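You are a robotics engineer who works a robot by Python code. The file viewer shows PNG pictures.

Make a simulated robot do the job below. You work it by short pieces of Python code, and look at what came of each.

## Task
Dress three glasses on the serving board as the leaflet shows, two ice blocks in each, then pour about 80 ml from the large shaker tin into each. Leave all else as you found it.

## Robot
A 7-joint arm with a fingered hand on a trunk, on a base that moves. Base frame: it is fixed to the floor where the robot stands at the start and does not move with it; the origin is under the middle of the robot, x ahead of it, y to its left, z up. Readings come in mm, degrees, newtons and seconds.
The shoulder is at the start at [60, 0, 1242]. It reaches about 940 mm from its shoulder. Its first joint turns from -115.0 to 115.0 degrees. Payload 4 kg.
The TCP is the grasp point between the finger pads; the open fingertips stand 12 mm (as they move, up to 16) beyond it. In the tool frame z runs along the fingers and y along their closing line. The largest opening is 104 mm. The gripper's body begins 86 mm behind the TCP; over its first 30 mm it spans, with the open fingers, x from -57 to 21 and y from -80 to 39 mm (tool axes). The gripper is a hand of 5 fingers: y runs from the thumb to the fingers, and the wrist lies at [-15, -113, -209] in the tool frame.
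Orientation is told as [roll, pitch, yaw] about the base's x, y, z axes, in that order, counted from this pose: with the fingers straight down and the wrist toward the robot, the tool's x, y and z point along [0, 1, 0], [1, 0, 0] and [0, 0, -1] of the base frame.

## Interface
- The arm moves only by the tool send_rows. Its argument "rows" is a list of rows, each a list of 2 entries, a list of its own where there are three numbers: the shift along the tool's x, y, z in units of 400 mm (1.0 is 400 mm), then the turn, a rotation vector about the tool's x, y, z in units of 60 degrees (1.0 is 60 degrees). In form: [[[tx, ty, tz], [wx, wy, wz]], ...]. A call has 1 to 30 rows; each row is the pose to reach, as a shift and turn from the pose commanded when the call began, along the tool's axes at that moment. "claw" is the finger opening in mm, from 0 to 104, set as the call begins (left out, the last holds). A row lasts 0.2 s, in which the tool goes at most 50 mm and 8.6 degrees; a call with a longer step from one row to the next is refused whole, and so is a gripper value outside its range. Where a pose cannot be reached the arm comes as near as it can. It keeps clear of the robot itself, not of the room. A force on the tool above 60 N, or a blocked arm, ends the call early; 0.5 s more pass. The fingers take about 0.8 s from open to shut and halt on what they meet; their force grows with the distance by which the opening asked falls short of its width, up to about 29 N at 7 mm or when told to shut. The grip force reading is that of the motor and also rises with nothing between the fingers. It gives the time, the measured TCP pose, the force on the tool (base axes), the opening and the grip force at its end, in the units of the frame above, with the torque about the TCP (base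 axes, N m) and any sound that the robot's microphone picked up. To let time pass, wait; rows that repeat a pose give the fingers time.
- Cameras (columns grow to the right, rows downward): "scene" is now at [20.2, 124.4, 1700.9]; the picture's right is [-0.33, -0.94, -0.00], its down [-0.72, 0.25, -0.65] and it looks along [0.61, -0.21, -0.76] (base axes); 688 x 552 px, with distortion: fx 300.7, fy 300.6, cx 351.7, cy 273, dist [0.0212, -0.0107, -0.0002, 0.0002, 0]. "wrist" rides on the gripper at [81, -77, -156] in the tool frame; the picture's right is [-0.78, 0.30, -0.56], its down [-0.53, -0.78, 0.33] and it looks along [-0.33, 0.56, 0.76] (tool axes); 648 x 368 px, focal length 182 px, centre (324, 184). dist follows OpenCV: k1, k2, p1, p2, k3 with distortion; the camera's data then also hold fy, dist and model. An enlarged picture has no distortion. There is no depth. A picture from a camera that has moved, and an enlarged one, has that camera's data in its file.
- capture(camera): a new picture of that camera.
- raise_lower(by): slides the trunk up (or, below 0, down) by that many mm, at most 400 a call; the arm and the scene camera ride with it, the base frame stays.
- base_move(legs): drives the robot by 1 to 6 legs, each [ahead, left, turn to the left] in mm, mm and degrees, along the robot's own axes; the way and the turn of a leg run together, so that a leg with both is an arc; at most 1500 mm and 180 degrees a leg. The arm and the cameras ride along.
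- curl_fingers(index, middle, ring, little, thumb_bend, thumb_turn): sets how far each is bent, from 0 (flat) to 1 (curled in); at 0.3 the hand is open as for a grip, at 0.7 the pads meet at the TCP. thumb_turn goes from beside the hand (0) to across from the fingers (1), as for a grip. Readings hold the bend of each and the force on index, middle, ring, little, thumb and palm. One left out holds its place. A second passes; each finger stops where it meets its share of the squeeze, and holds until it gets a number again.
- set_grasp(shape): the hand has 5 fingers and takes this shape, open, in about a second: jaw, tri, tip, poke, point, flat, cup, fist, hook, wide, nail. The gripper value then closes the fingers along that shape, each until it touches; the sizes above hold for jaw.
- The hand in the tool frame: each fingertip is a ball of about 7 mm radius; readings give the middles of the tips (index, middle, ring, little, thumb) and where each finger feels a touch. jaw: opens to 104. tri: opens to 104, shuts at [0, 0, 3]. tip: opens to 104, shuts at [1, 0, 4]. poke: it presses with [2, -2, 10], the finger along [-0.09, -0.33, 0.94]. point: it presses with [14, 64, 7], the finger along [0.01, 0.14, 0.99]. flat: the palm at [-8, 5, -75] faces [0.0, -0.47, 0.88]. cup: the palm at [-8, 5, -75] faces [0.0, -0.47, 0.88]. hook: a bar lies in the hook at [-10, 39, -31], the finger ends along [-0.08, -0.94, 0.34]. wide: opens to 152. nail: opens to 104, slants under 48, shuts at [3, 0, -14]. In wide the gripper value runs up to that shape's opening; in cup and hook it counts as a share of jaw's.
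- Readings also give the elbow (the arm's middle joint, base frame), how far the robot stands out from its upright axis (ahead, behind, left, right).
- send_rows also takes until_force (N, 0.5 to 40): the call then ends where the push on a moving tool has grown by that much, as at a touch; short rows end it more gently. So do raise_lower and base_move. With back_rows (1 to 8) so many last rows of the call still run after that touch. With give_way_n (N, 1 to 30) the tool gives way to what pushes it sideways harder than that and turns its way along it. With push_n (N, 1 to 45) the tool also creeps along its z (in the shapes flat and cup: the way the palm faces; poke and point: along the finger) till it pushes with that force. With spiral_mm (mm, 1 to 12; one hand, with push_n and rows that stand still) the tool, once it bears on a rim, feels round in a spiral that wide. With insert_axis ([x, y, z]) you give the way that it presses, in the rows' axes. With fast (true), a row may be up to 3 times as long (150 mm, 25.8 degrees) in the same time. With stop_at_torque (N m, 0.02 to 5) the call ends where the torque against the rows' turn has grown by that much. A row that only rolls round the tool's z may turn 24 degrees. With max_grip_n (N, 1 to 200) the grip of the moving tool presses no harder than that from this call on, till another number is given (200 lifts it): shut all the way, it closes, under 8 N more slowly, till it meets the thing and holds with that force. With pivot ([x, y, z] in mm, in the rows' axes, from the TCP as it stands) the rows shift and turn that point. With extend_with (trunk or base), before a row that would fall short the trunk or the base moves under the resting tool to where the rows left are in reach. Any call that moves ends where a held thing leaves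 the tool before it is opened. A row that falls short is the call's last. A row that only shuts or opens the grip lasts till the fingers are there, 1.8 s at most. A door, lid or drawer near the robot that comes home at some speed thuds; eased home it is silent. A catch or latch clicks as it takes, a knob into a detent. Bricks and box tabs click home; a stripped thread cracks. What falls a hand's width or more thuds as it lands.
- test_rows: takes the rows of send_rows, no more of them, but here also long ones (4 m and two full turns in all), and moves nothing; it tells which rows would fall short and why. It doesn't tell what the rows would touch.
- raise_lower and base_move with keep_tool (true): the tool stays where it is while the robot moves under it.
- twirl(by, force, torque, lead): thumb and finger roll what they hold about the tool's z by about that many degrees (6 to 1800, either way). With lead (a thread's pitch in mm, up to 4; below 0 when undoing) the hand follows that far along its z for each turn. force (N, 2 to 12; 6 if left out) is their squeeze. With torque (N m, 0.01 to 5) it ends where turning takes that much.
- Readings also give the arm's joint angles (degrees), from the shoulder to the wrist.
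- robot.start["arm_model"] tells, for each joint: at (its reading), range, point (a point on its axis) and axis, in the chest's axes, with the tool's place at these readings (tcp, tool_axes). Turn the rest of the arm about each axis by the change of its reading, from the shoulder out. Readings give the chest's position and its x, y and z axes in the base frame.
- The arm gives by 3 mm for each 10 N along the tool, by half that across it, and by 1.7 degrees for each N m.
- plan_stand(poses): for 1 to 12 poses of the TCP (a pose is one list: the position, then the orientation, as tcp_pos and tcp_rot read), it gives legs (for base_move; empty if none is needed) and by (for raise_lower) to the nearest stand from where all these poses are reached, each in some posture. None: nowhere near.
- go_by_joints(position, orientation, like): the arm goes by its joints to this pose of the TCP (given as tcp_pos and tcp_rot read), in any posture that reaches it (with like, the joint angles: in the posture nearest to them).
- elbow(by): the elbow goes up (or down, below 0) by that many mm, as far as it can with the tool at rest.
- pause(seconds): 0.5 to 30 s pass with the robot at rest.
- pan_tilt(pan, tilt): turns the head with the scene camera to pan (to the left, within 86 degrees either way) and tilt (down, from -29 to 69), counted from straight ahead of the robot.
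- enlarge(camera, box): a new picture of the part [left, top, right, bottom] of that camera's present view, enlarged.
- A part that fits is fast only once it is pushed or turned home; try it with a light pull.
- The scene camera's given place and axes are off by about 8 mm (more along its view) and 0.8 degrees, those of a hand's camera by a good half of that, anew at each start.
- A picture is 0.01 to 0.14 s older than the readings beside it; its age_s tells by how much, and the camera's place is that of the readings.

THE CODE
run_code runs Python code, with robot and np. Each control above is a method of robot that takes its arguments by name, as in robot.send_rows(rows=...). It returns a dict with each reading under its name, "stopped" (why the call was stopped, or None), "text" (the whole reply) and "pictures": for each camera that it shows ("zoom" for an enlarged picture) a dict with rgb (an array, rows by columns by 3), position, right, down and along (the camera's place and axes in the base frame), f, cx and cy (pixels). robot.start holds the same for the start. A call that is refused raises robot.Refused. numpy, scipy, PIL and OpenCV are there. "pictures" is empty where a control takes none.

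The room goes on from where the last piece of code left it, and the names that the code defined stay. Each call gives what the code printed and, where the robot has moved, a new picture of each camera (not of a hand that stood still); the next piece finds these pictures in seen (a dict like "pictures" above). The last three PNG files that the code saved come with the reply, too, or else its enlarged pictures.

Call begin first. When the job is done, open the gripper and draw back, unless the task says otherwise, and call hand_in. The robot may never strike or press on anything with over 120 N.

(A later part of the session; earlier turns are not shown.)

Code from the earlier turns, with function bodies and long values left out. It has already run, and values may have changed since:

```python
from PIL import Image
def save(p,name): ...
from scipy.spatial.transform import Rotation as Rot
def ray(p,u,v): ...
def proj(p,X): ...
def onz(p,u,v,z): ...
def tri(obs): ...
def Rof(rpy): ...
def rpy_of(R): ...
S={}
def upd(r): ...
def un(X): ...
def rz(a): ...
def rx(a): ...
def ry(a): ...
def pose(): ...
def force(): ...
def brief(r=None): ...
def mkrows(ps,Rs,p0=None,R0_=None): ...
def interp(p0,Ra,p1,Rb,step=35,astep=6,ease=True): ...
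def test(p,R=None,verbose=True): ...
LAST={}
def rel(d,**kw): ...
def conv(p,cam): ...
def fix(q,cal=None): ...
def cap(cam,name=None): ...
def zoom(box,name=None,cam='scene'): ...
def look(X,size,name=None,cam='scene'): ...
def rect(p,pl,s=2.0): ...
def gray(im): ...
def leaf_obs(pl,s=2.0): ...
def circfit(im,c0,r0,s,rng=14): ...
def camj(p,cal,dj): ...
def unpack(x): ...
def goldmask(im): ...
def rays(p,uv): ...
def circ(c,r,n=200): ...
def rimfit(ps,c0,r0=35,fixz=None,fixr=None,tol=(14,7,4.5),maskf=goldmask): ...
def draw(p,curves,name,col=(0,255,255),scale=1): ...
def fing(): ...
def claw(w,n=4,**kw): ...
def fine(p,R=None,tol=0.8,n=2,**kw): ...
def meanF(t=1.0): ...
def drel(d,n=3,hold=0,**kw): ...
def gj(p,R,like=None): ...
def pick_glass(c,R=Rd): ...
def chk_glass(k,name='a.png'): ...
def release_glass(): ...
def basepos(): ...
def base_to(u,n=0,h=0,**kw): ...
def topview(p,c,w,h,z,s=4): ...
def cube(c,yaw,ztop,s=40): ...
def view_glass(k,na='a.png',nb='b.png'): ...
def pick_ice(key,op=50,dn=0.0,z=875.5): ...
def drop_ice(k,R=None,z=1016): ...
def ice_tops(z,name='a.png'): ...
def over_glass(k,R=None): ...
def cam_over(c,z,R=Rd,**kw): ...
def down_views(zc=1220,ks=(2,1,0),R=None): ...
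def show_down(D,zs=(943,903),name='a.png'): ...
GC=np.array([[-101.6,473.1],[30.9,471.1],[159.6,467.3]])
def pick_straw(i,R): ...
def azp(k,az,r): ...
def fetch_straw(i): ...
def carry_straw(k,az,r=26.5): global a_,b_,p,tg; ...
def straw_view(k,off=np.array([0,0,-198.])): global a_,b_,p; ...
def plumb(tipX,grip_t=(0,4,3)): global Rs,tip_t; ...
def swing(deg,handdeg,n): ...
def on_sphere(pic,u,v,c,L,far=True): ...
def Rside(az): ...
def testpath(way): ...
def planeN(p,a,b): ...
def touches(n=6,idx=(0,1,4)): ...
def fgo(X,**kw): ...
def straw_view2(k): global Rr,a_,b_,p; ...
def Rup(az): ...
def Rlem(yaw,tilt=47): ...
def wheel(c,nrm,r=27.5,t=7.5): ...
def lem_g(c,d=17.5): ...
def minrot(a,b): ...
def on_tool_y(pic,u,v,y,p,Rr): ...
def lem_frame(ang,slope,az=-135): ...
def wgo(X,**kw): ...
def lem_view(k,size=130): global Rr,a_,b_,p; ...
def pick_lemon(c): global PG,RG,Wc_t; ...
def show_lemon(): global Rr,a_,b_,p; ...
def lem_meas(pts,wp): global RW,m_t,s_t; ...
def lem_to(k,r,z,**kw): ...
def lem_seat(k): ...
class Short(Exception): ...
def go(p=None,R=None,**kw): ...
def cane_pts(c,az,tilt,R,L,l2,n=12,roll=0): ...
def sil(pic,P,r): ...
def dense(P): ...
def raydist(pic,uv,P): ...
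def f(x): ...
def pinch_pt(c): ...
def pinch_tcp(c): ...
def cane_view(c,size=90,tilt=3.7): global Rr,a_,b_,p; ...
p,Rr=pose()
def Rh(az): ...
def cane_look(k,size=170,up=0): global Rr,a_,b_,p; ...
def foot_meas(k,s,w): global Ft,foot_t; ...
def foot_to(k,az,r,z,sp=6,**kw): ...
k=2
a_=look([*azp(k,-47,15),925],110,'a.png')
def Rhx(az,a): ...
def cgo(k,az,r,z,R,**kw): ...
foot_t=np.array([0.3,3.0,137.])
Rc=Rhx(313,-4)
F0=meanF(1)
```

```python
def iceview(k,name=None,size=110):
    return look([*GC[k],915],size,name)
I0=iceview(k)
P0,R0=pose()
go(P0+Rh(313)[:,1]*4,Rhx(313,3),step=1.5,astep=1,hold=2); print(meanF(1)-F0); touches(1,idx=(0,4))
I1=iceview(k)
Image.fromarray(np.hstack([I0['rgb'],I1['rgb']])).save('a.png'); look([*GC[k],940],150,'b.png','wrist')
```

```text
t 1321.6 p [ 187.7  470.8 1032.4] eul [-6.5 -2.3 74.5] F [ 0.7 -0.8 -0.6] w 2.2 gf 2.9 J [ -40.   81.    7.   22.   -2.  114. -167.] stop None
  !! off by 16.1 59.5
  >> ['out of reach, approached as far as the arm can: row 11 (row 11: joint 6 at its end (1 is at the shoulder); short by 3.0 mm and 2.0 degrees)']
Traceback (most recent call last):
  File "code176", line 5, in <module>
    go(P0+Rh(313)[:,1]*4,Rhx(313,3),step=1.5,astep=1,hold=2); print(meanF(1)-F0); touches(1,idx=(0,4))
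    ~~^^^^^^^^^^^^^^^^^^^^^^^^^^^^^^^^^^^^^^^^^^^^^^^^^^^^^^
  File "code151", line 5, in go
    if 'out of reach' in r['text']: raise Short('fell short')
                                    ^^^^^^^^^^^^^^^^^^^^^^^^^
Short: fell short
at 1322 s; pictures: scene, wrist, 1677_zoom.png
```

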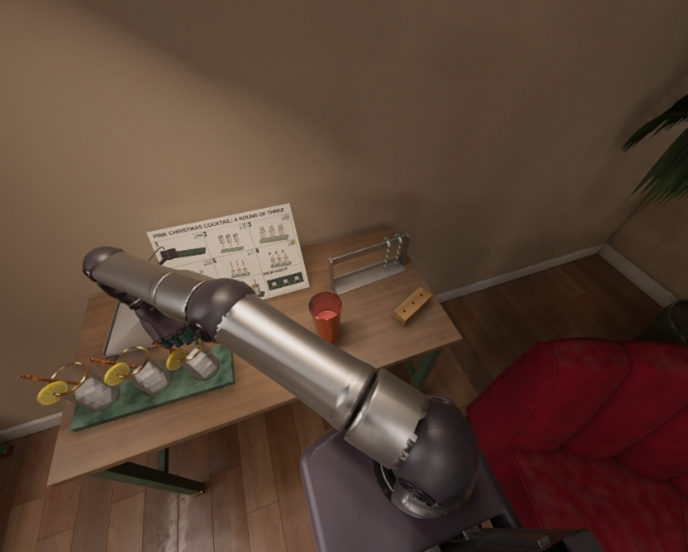

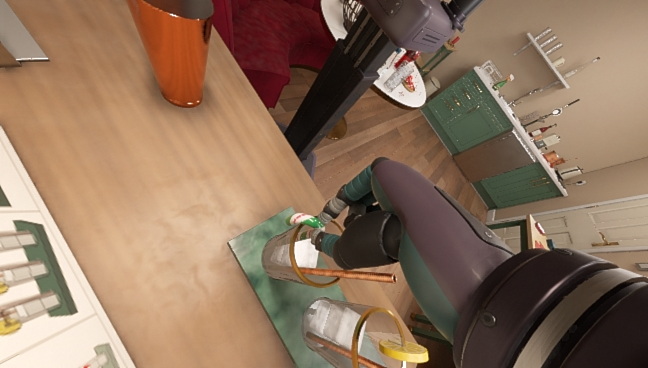

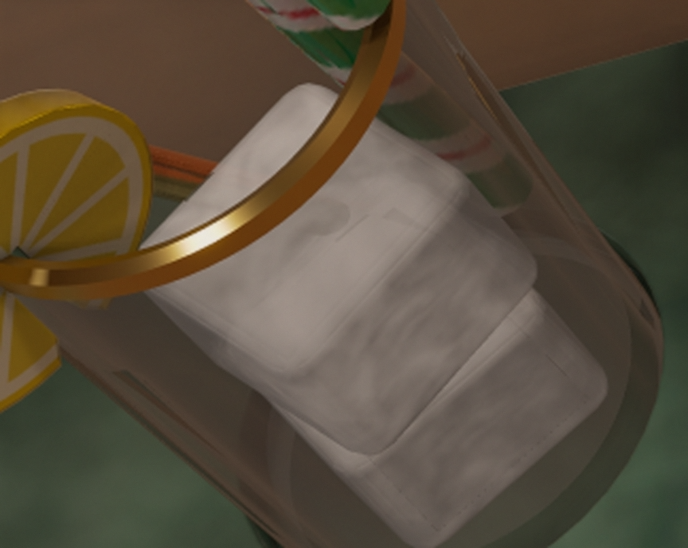

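```python
print(S['tcp_pos'],S['tcp_rot']); fing()
Pbad0,Rbad0=P0.copy(),R0.copy()
look([*GC[2],990],220,'a.png'); look([*GC[2],980],240,'b.png','wrist')
```

```text
[452.3, 228.6, 1032.4] [3.3, -0.1, -100.0]
{'gripper_width': 2.2, 'finger_force': 2.9, 'shape': 'tip', 'bend': [0.67, 0.97, 0.99, 1.0, 0.68, 1.0], 'finger forces': [4.4, 0.0, 0.1, 0.0, 4.6, 0.0], 'fingertips': [[1.4, 7.7, 5.5], [-8.8, -4.3, -52.7], [-25.2, -5.7, -60.9], [-36.2, -5.7, -67.7], [0.1, -11.9, 2.9]], 'touch': [[1.0, 3.9, 4.8], None, None, None, [0.3, -6.3, 5.7]]}
at 1322 s; pictures: a.png, b.png
```

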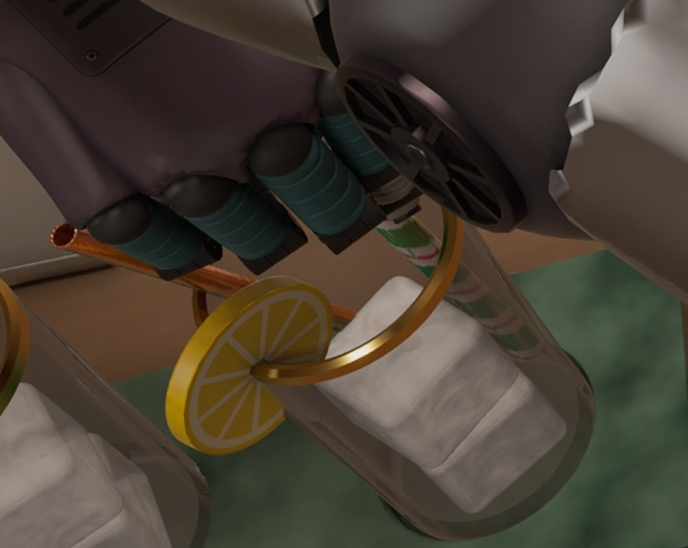

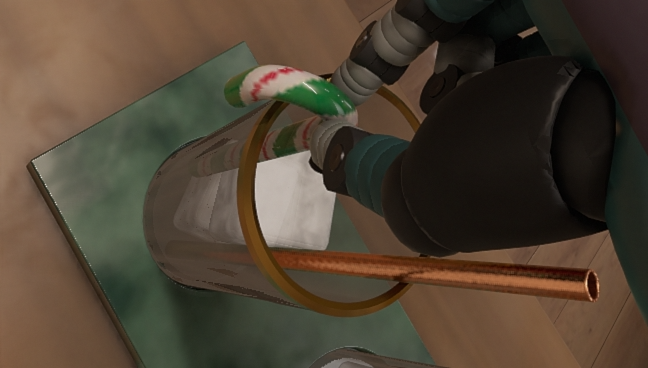

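```python
R0=np.array([[0,1,0],[1,0,0],[0,0,-1.]])
brief(); p,Rr=pose(); print(Rr.round(2), un(S['elbow']), 'wrist',p+Rr@np.array([-15,-113,-209]))
for nm,t in zip('imrlt',S['fingertips']): print(nm,(p+Rr@np.array(t)-[*GC[2],0]).round(0))
F=p+Rr@foot_t; print('foot',F-[*GC[2],0])
I1=iceview(k)
Image.fromarray(np.hstack([I0['rgb'],I1['rgb']])).save('a.png')
a_=look([*GC[2],990],220,None); draw(a_,[circ([*GC[2],1001],37),circ([*GC[1],1001],37)],'b.png')
print(meanF(1)-F0)
```

```text
t 1321.6 p [ 187.7  470.8 1032.4] eul [   0.1    3.3 -148.5] F [ 0.7 -0.8 -0.6] w 2.2 gf 2.9 J [ -40.   81.    7.   22.   -2.  114. -167.] stop None
[[ 0.8  0.5  0.1]
 [ 0.5 -0.8  0. ]
 [ 0.1  0.  -1. ]] [ 339.6  299.9 1318.8] wrist [ 105.5  553.4 1240. ]
i [  34.   -2. 1027.]
m [  16.    1. 1084.]
r [   1.   -7. 1092.]
l [  -9.  -12. 1098.]
t [  22.   14. 1029.]
foot [ 36.3   5.8 895.6]
[-0.  -0.4 -0.2]
at 1323 s; pictures: scene, wrist, a.png, b.png
```

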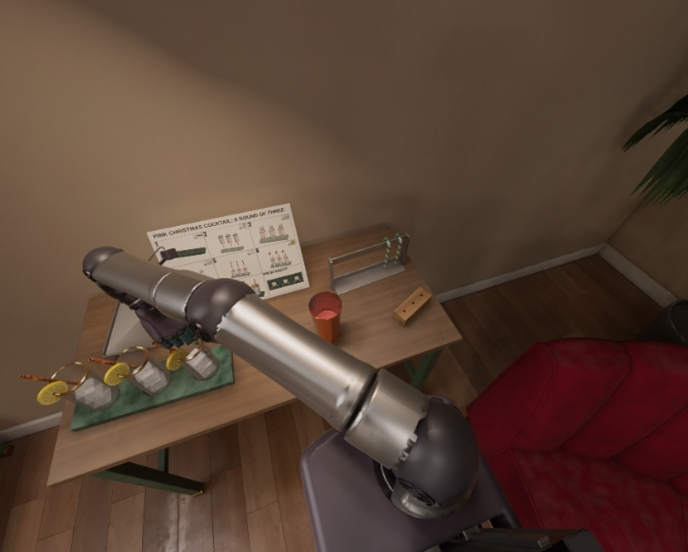

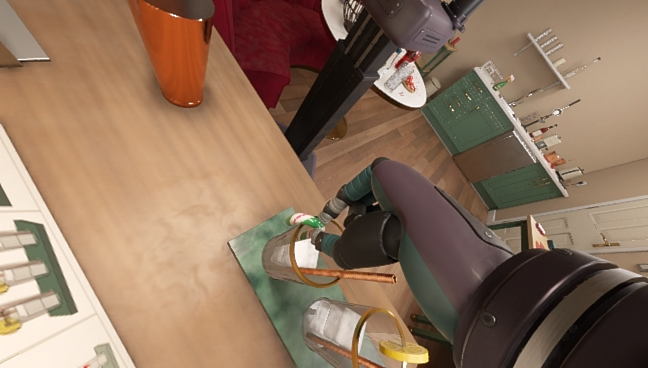

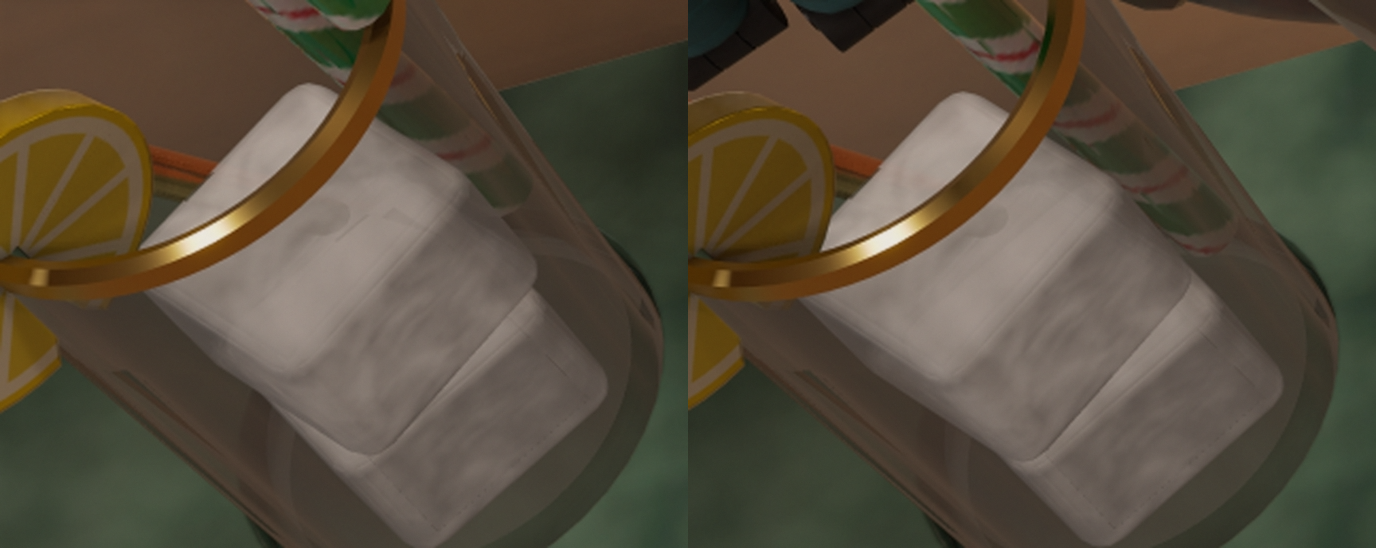

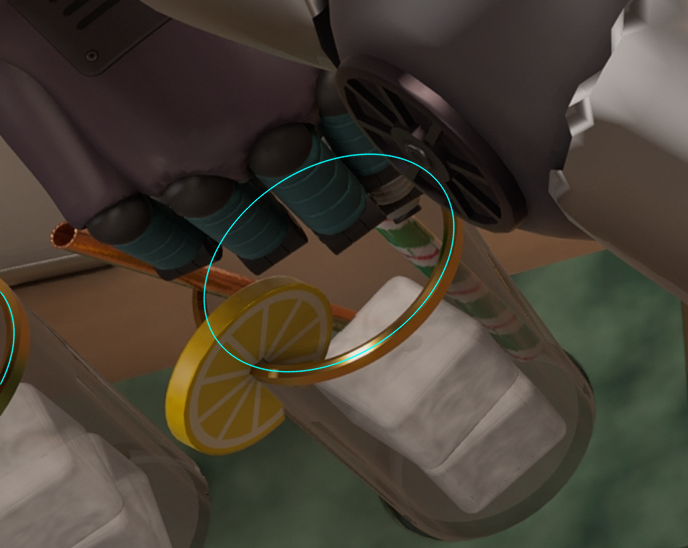

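```python
def faces(pic,k,lo,up):
    for nm,z,pts in [('lower',865,lo),('upper',905,up)]:
        a,b=[onz(pic,u,v,z)[:2]-GC[k] for u,v in pts]; t=(b-a)/np.linalg.norm(b-a); n=np.array([t[1],-t[0]])
        print(nm,a.round(1),b.round(1),'az',np.degrees(np.arctan2(n[1],n[0])).round(0),'d',(n@a).round(1),'side',(t@(a+b)/2).round(1))
faces(I0,2,[(440,547),(606,390)],[(378,452),(535,275)]); faces(I1,2,[(434,543),(594,385)],[(347,458),(502,290)])
p,Rr=pose()
path=[(p+[-1,0,30],Rr),(p+[-2,0,62],Rr)]+[(np.r_[azp(2,20,16),1098],Rh(a)) for a in (20,10,0,-10,-20,-30,-40,-47)]
testpath(path)
```

```text
lower [ -3.8 -29.6] [26.3 -9. ] az -56.0 d 22.3 side -1.6
upper [  0.  -29.2] [27.6 -4.4] az -48.0 d 21.7 side -1.0
lower [ -3.  -29.5] [26.4 -8.3] az -54.0 d 22.2 side -1.6
upper [ -3.6 -29.2] [23.7 -6. ] az -50.0 d 19.9 side -3.8
10 would fall short: row 1, 2, 3, 4 (row 1: joint 6 at its end (1 is at the shoulder); short by 10.0 mm and 0.0 degrees; another posture of the arm reaches the last pose; with extend_with the robot looks for a place from which the rows are in reach)
fingertips at the last pose, as now bent (base frame): [[434.0, 238.0, 1093.0], [445.0, 248.0, 1151.0], [447.0, 265.0, 1159.0], [448.0, 276.0, 1165.0], [454.0, 240.0, 1095.0]]
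at 1323 s; pictures: scene, wrist
```

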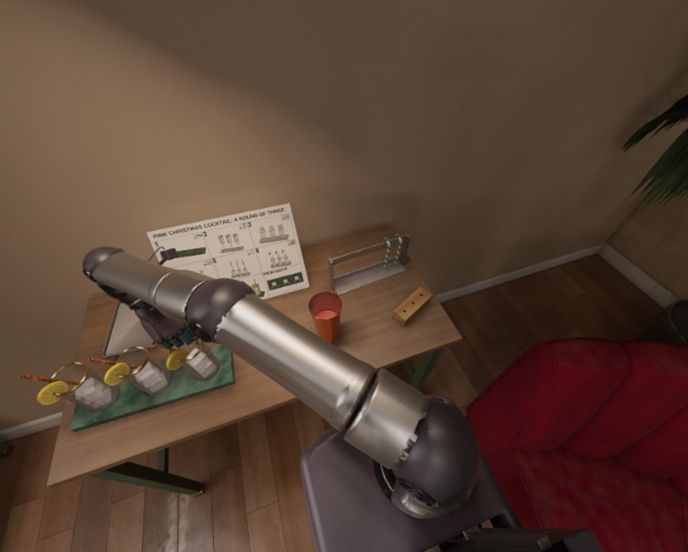

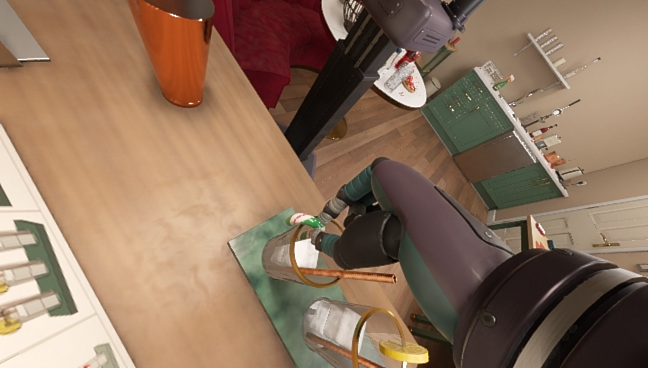

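```python
def legpose(xy,z,R): return np.r_[xy,z]-R@np.array([-4.5,-1.4,0])*[1,1,0]
p,Rr=pose()
st=[(legpose(azp(2,15,24.5),1034,Rh(15)),Rh(15)),(legpose(azp(2,25,24.5),1035,Rh(-5)),Rh(-5)),(legpose(azp(2,35,24.5),1035,Rhx(-25,-1)),Rhx(-25,-1)),(legpose(azp(2,40,24.5),1035,Rhx(-47,-2)),Rhx(-47,-2))]
testpath(st)
for P_,R_ in st[:2]:
    go(P_,R_,step=2,astep=2,hold=1); touches(1,idx=(0,4))
print(un(S['elbow']))
look([*GC[2],980],220,'a.png'); look([*GC[2],980],240,'b.png','wrist')
```

```text
7 every row is in reach
fingertips at the last pose, as now bent (base frame): [[442.0, 239.0, 1030.0], [451.0, 248.0, 1088.0], [453.0, 266.0, 1096.0], [454.0, 277.0, 1102.0], [462.0, 241.0, 1032.0]]
t 1325.2 p [ 186.4  471.3 1033.9] eul [   0.2    0.1 -164.6] F [ 0.7 -0.6  0.8] w 2.2 gf 3.6 J [ -36.   79.    8.   26.    8.  109. -155.] stop None
touch [[0.8, 3.3, 5.2], [0.6, -6.4, 3.8]] tips [[1.4, 7.7, 5.5], [0.1, -11.9, 2.9]] w 2.2 ff [4.6, 0.1, 0.0, 0.0, 4.4, 0.0]
t 1328.5 p [ 185.1  477.6 1035.1] eul [ -0.1   0.1 174.9] F [ 0.3  0.8 -0.5] w 2.2 gf 3.5 J [ -32.   75.    9.   34.   15.   99. -140.] stop None
touch [[1.0, 2.8, 5.0], [0.8, -6.7, 4.4]] tips [[1.4, 7.7, 5.5], [0.1, -11.9, 2.9]] w 2.2 ff [4.5, 0.0, 0.0, 0.0, 4.5, 0.1]
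[ 384.6  325.7 1360.1]
at 1329 s; pictures: scene, wrist, a.png, b.png
```

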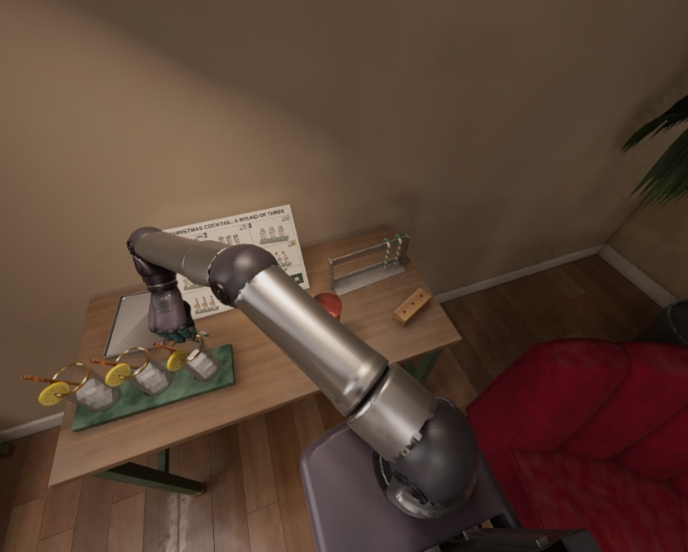

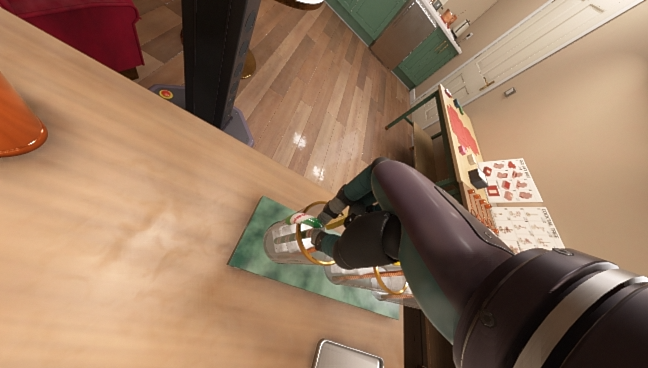

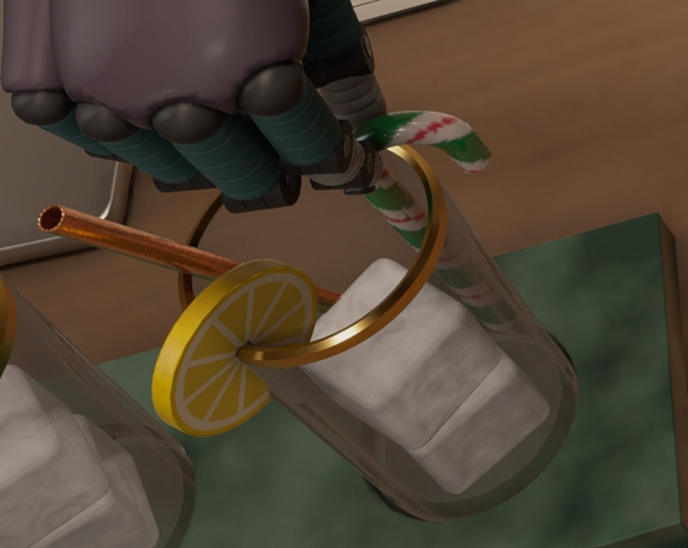

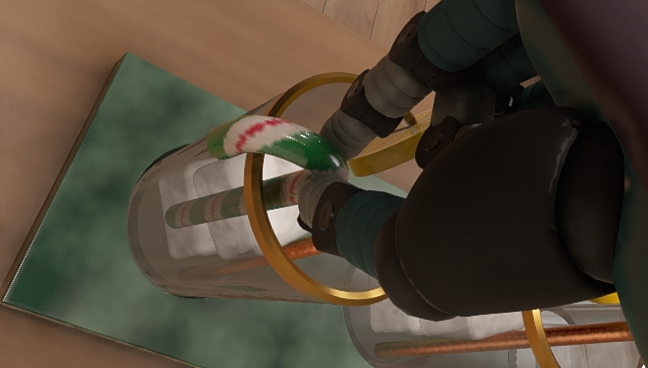

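```python
r=upd(robot.send_rows(rows=[[[0,0,0],[0,0,0]]]*4,max_grip_n=5.5)); touches(2,idx=(0,4))
for P_,R_ in st[2:]:
    go(P_,R_,step=2,astep=2,hold=1); touches(1,idx=(0,4))
print(un(S['elbow']))
I2=iceview(k,'a.png'); look([*GC[2],940],170,'b.png','wrist')
```

```text
touch [[1.4, 2.7, 5.4], [0.7, -5.8, 4.8]] tips [[1.4, 7.7, 5.5], [0.1, -11.9, 2.9]] w 2.2 ff [4.6, 0.1, 0.0, 0.0, 4.4, 0.1]
t 1334.1 p [ 184.1  478.  1034.4] eul [ -0.8  -0.2 155.1] F [-0.7 -0.7 -0.3] w 2.2 gf 3.1 J [ -28.   69.   10.   47.   21.   85. -127.] stop None
touch [[1.5, 3.2, 4.8], [0.6, -5.9, 5.3]] tips [[1.4, 7.7, 5.5], [0.1, -11.9, 2.9]] w 2.2 ff [4.5, 0.0, 0.0, 0.0, 4.5, 0.0]
t 1337.8 p [ 179.7  477.3 1035.2] eul [ -2.1   0.5 132.8] F [ 0.9  0.2 -0.9] w 2.2 gf 3.2 J [ -27.   62.    8.   59.   29.   70. -114.] stop None
touch [[0.5, 3.0, 5.4], [0.9, -6.0, 5.0]] tips [[1.4, 7.7, 5.5], [0.1, -11.9, 2.9]] w 2.2 ff [4.4, 0.0, 0.1, 0.0, 4.4, 0.1]
[ 421.5  315.  1431.3]
at 1338 s; pictures: scene, wrist, a.png, b.png
```

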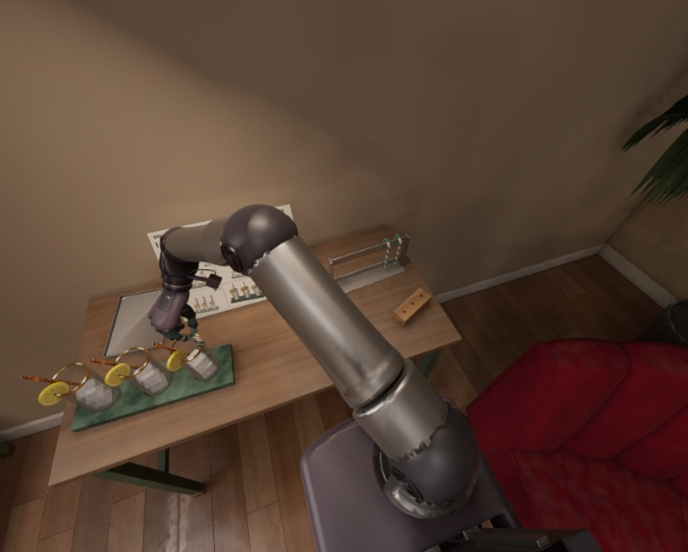

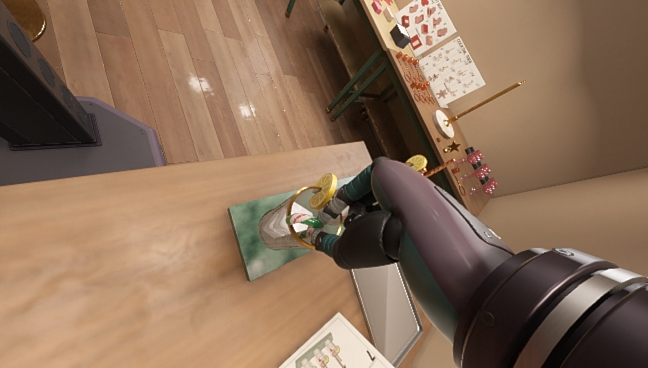

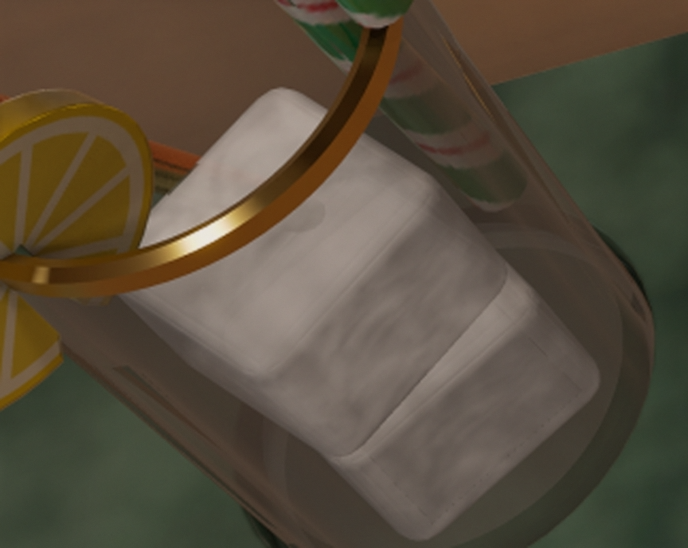

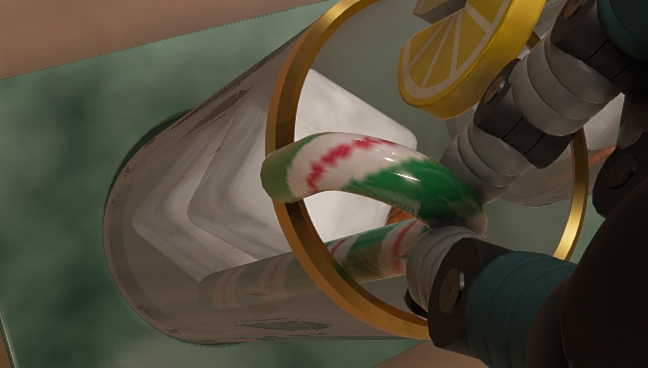

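```python
Pa,Ra_=pose()
go(Pa+Rh(313)[:,1]*3-[0,0,1.5],Rhx(313,5),step=1.5,astep=1,hold=2); print(meanF(1)-F0); touches(1,idx=(0,4))
I3=iceview(k)
Image.fromarray(np.hstack([I2['rgb'],I3['rgb']])).save('a.png'); look([*GC[k],940],170,'b.png','wrist')
```

```text
t 1340.7 p [ 178.1  476.9 1034.6] eul [  4.8  -0.6 133.1] F [0.1 0.5 0.1] w 2.3 gf 2.7 J [ -24.   64.   12.   58.   32.   72. -118.] stop None
[-0.   0.   0.1]
touch [[2.2, 2.7, 4.7], [0.4, -6.0, 5.1]] tips [[1.4, 7.7, 5.5], [0.1, -11.9, 2.9]] w 2.3 ff [4.3, 0.0, 0.0, 0.0, 4.8, 0.0]
at 1342 s; pictures: scene, wrist, a.png, b.png
```

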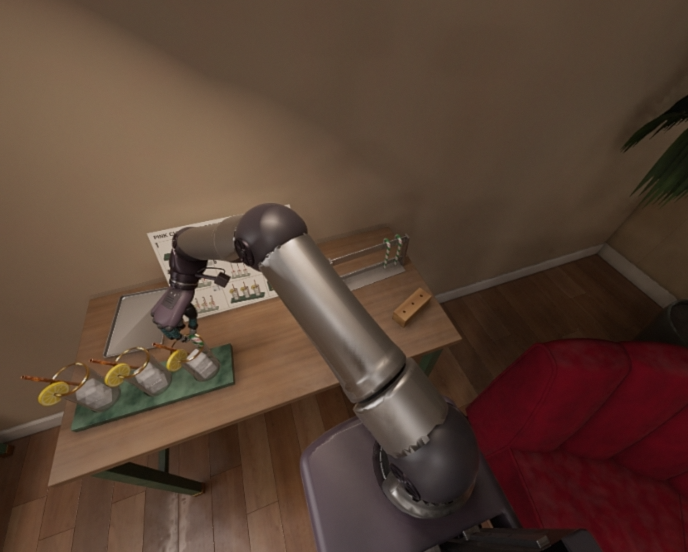

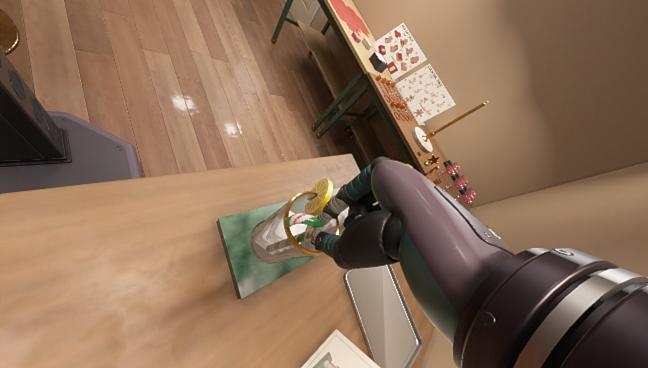

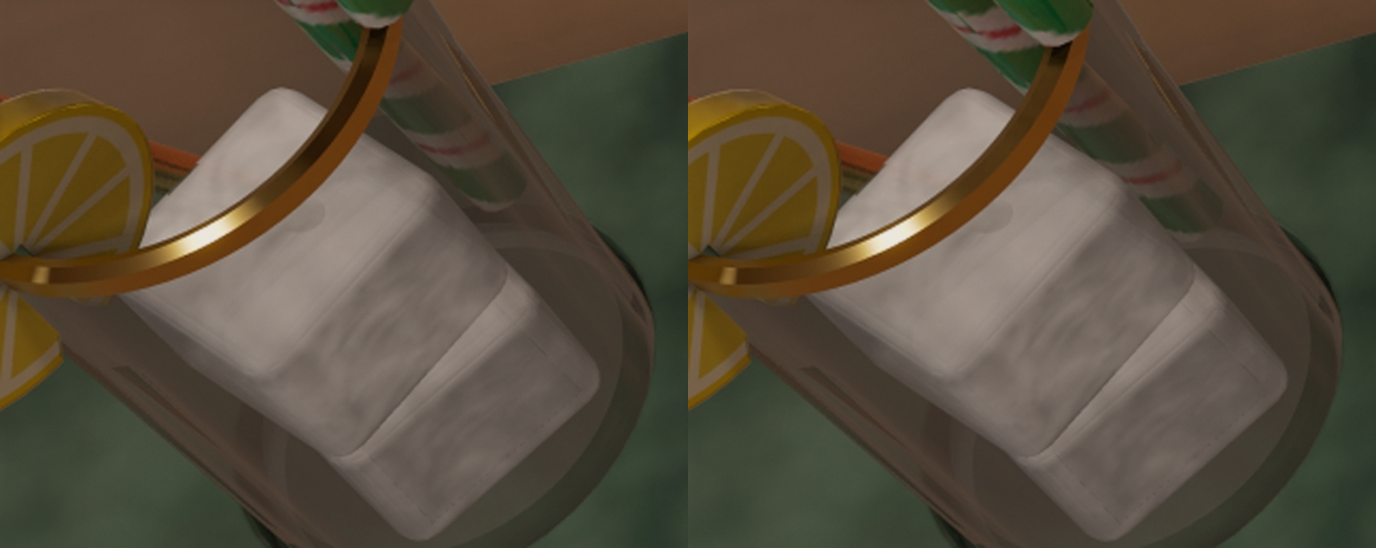

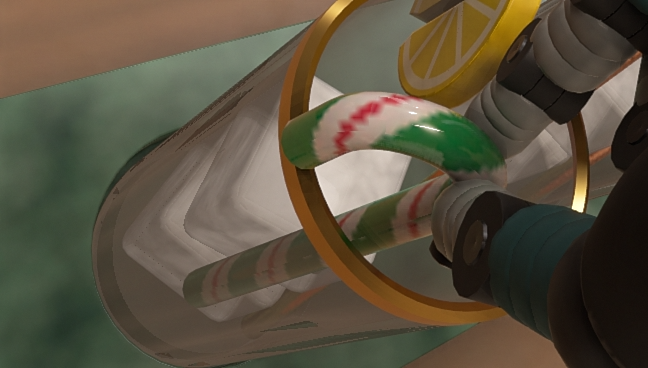

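```python
eo=np.array([np.cos(np.radians(38)),np.sin(np.radians(38)),0])
F0=meanF(1.5)
drel(eo*8,n=5,hold=1); print('dF out',(meanF(1.5)-F0)@eo)
ims=[iceview(k)['rgb']]
for i in range(2):
    drel(eo*2,n=2,hold=1); f_=(meanF(1.5)-F0)@eo; print('dF out',f_); touches(1,idx=(0,4))
    ims.append(iceview(k)['rgb'])
    if f_<-0.9: break
Image.fromarray(np.hstack(ims)).save('a.png'); look([*GC[k],940],170,'b.png','wrist')
```

```text
t 1345.1 p [ 184.2  480.6 1034.4] eul [  4.8  -0.6 133.1] F [-0.4  0.9 -0.6] w 2.3 gf 3.0 J [ -23.   65.   12.   58.   32.   72. -118.] stop None
dF out -0.24834337372423698
t 1347.3 p [ 185.8  482.1 1034.2] eul [  4.8  -0.6 133.1] F [-0.7 -0.5 -0.3] w 2.3 gf 3.8 J [ -23.   65.   11.   57.   32.   72. -118.] stop None
dF out -0.2788907793165647
touch [[1.2, 2.6, 5.2], [1.4, -6.6, 3.8]] tips [[1.4, 7.7, 5.5], [0.1, -11.9, 2.9]] w 2.3 ff [4.4, 0.0, 0.0, 0.0, 4.5, 0.1]
t 1350.0 p [ 187.6  483.4 1034.6] eul [  4.9  -0.6 133. ] F [-0.5  0.7 -0.5] w 2.3 gf 3.1 J [ -22.   65.   11.   57.   32.   73. -118.] stop None
dF out -1.0465400481103722
touch [[0.9, 3.5, 5.3], [0.7, -5.7, 4.9]] tips [[1.4, 7.7, 5.5], [0.1, -11.9, 2.9]] w 2.3 ff [4.8, 0.0, 0.1, 0.0, 4.2, 0.0]
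at 1352 s; pictures: scene, wrist, b.png
```

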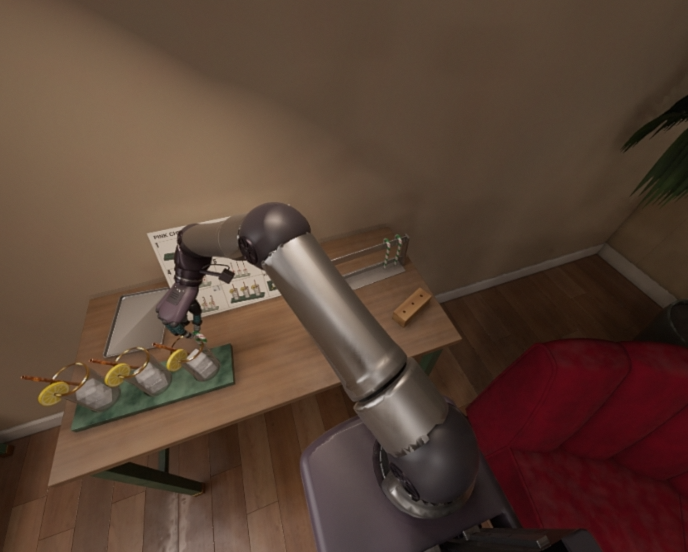

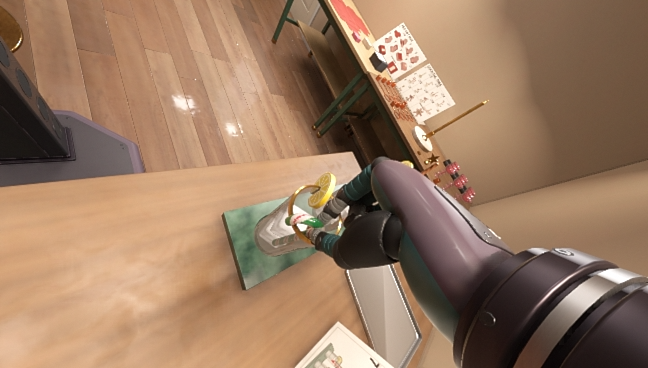

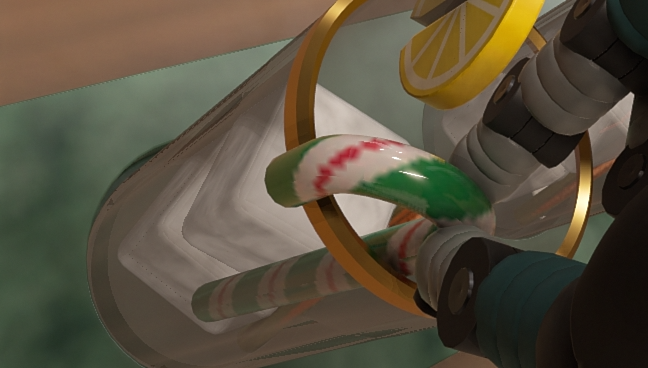

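```python
I4=iceview(k)
Image.fromarray(np.hstack([ims[0],I4['rgb']])).save('a.png')
Image.fromarray(np.dstack([I3['rgb'][...,1],I4['rgb'][...,1],I4['rgb'][...,1]])).save('b.png')
```

```text
at 1352 s; pictures: a.png, b.png
```

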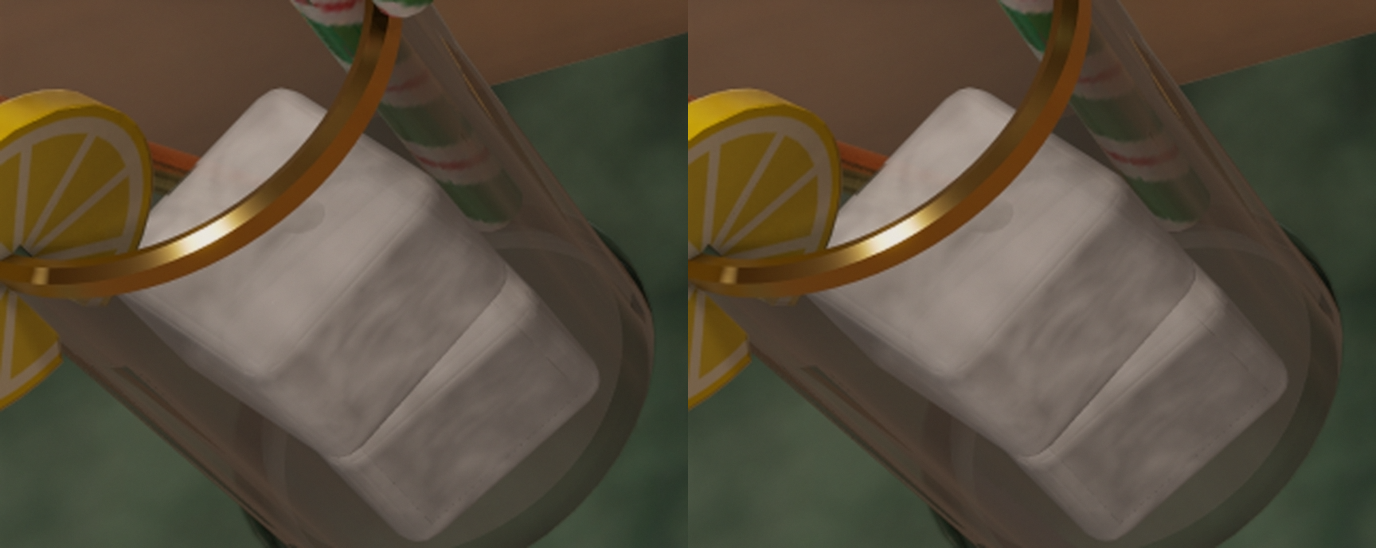

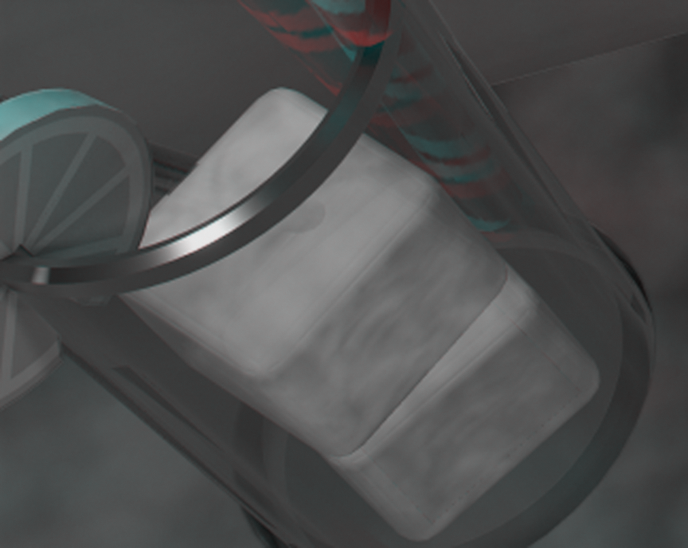

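```python
def cmp(Ia,Ib,name): Image.fromarray(np.dstack([Ia['rgb'][...,1],Ib['rgb'][...,1],Ib['rgb'][...,1]])).save(name)
drel(eo*1.5,n=2,hold=1); f_=(meanF(2)-F0)@eo; print('dF out',f_); touches(1,idx=(0,4))
I5=iceview(k,'a.png'); cmp(I4,I5,'b.png')
```

```text
t 1352.8 p [ 189.2  482.8 1034.3] eul [  4.9  -0.6 133. ] F [-0.3 -0.6 -1. ] w 2.3 gf 3.1 J [ -22.   65.   11.   57.   32.   73. -118.] stop None
dF out -0.9814811079401013
touch [[1.2, 5.2, 5.5], [0.8, -6.0, 4.7]] tips [[1.4, 7.7, 5.5], [0.1, -11.9, 2.9]] w 2.3 ff [4.7, 0.0, 0.0, 0.1, 4.0, 0.0]
at 1355 s; pictures: scene, wrist, a.png, b.png
```

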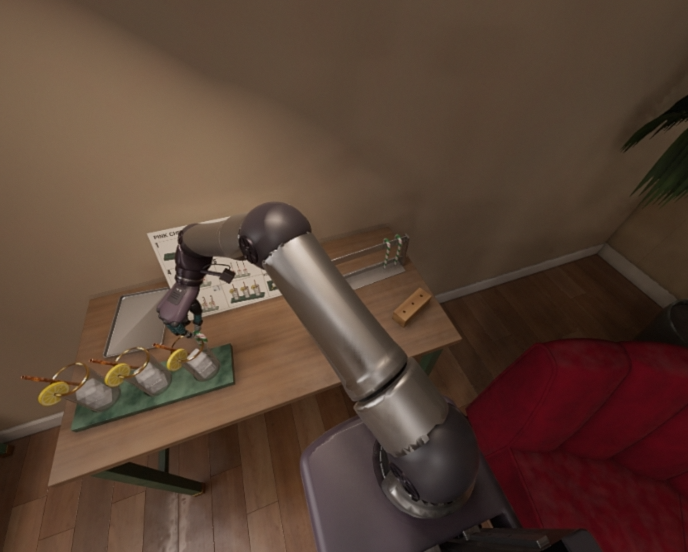

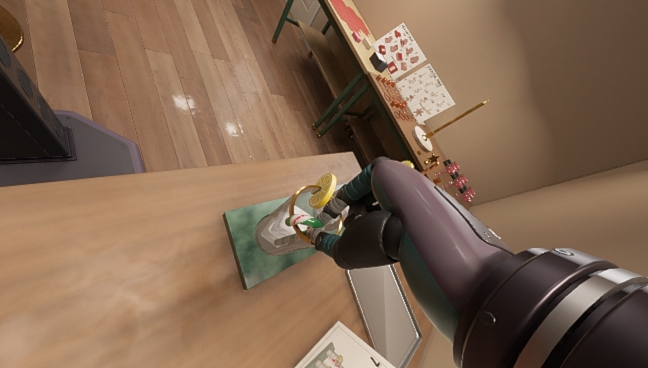

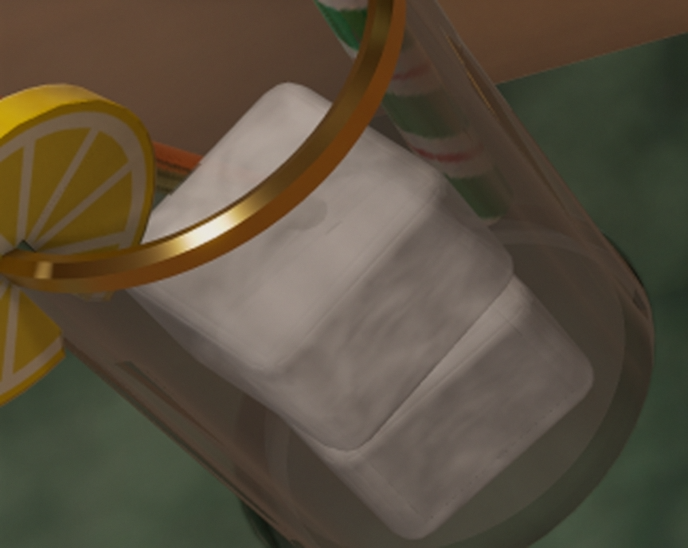

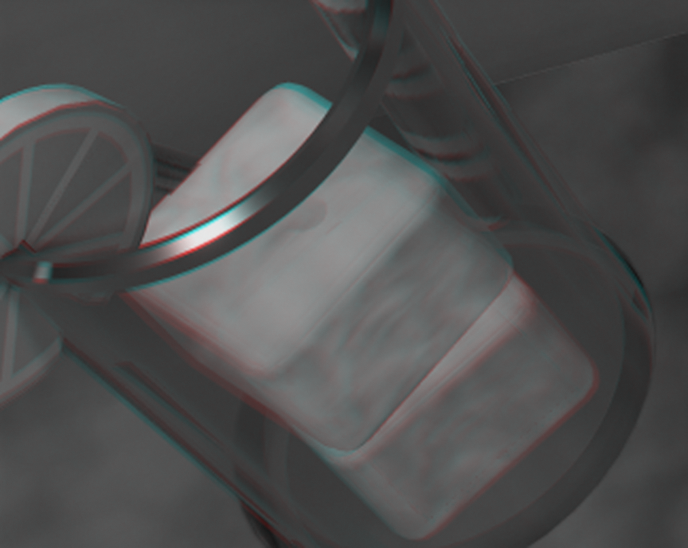

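```python
def trot(rv,n=4,d=(0,0,0),hold=2,**kw):
    "relative turn about tool axes (deg) plus table-frame shift"
    R=pose()[1]; dd=R.T@np.array(d,float)/400
    rows=[[list(map(float,dd*min(1,(i+1)/n))),list(map(float,np.array(rv,float)/60*min(1,(i+1)/n)))] for i in range(n+hold)]
    r=upd(robot.send_rows(rows=rows,**kw)); LAST['r']=r; brief()
    if 'out of reach' in r['text']: raise Short(r['text'])
trot([-7,0,0],n=8,d=(0,0,3)); f_=(meanF(2)-F0)@eo; print('dF out',f_); touches(1,idx=(0,4))
I6=iceview(k,'a.png'); cmp(I4,I6,'b.png')
```

```text
t 1357.4 p [ 188.5  484.5 1037.7] eul [ 11.9  -0.3 133. ] F [0.6 0.9 0.5] w 2.3 gf 2.9 J [ -19.   68.   14.   54.   34.   77. -120.] stop None
dF out -0.12374665217615452
touch [[2.6, 2.7, 5.1], [0.7, -6.3, 4.7]] tips [[1.4, 7.7, 5.5], [0.1, -11.9, 2.9]] w 2.3 ff [4.1, 0.0, 0.0, 0.0, 4.6, 0.0]
at 1360 s; pictures: scene, wrist, a.png, b.png
```

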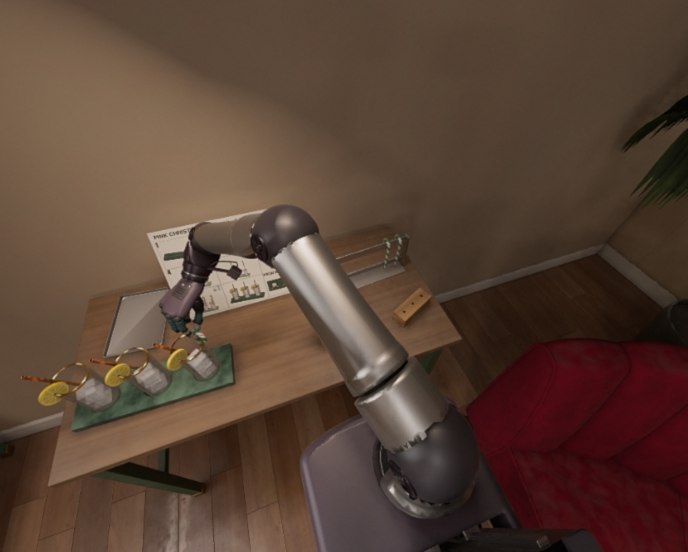

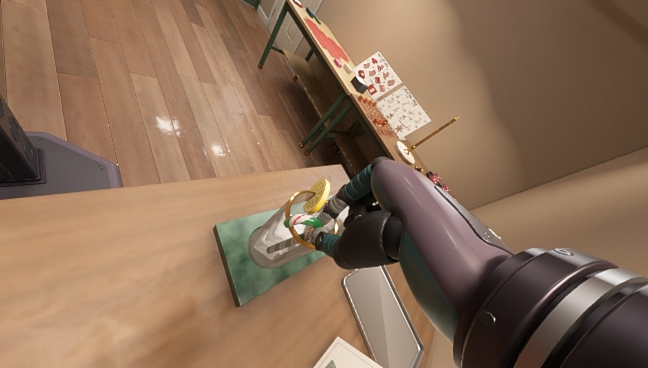

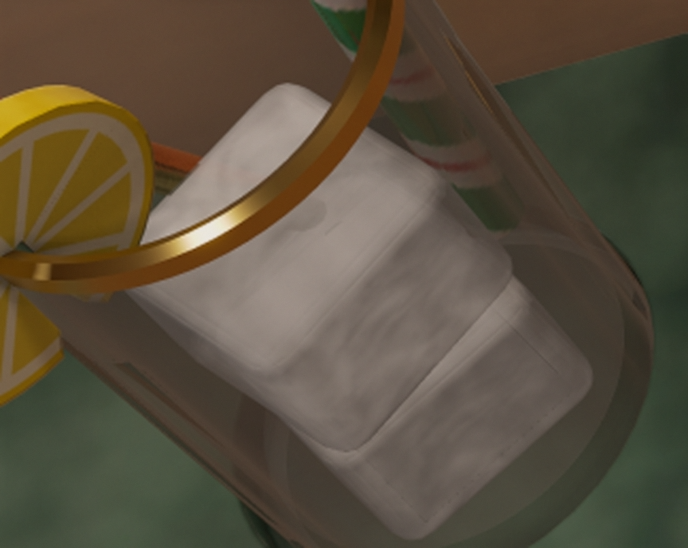

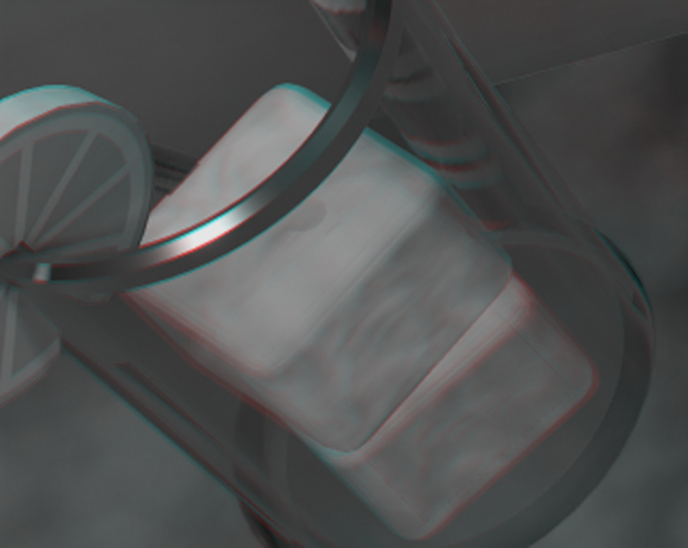

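```python
for i in range(2):
    drel(eo*1.2,n=2,hold=1); f_=(meanF(2)-F0)@eo; print('dF out',f_)
touches(1,idx=(0,4))
I7=iceview(k,'a.png'); cmp(I6,I7,'b.png'); look([*GC[k],940],170,'c.png','wrist')
```

```text
t 1360.6 p [ 189.5  484.9 1038.7] eul [ 11.9  -0.3 133.1] F [-0.2  0.7  1.7] w 2.3 gf 3.7 J [ -19.   68.   14.   54.   34.   77. -120.] stop None
dF out -0.3819667171927135
t 1363.3 p [ 190.7  485.5 1037.5] eul [ 12.   -0.3 133.1] F [-0.8 -1.1  0.7] w 2.3 gf 2.8 J [ -19.   68.   14.   54.   34.   77. -120.] stop None
dF out -1.0499024023012948
touch [[2.4, 3.8, 5.2], [0.7, -6.6, 4.6]] tips [[1.4, 7.7, 5.5], [0.1, -11.9, 2.9]] w 2.3 ff [4.4, 0.1, 0.0, 0.1, 4.2, 0.1]
at 1366 s; pictures: scene, wrist, a.png, b.png, c.png
```

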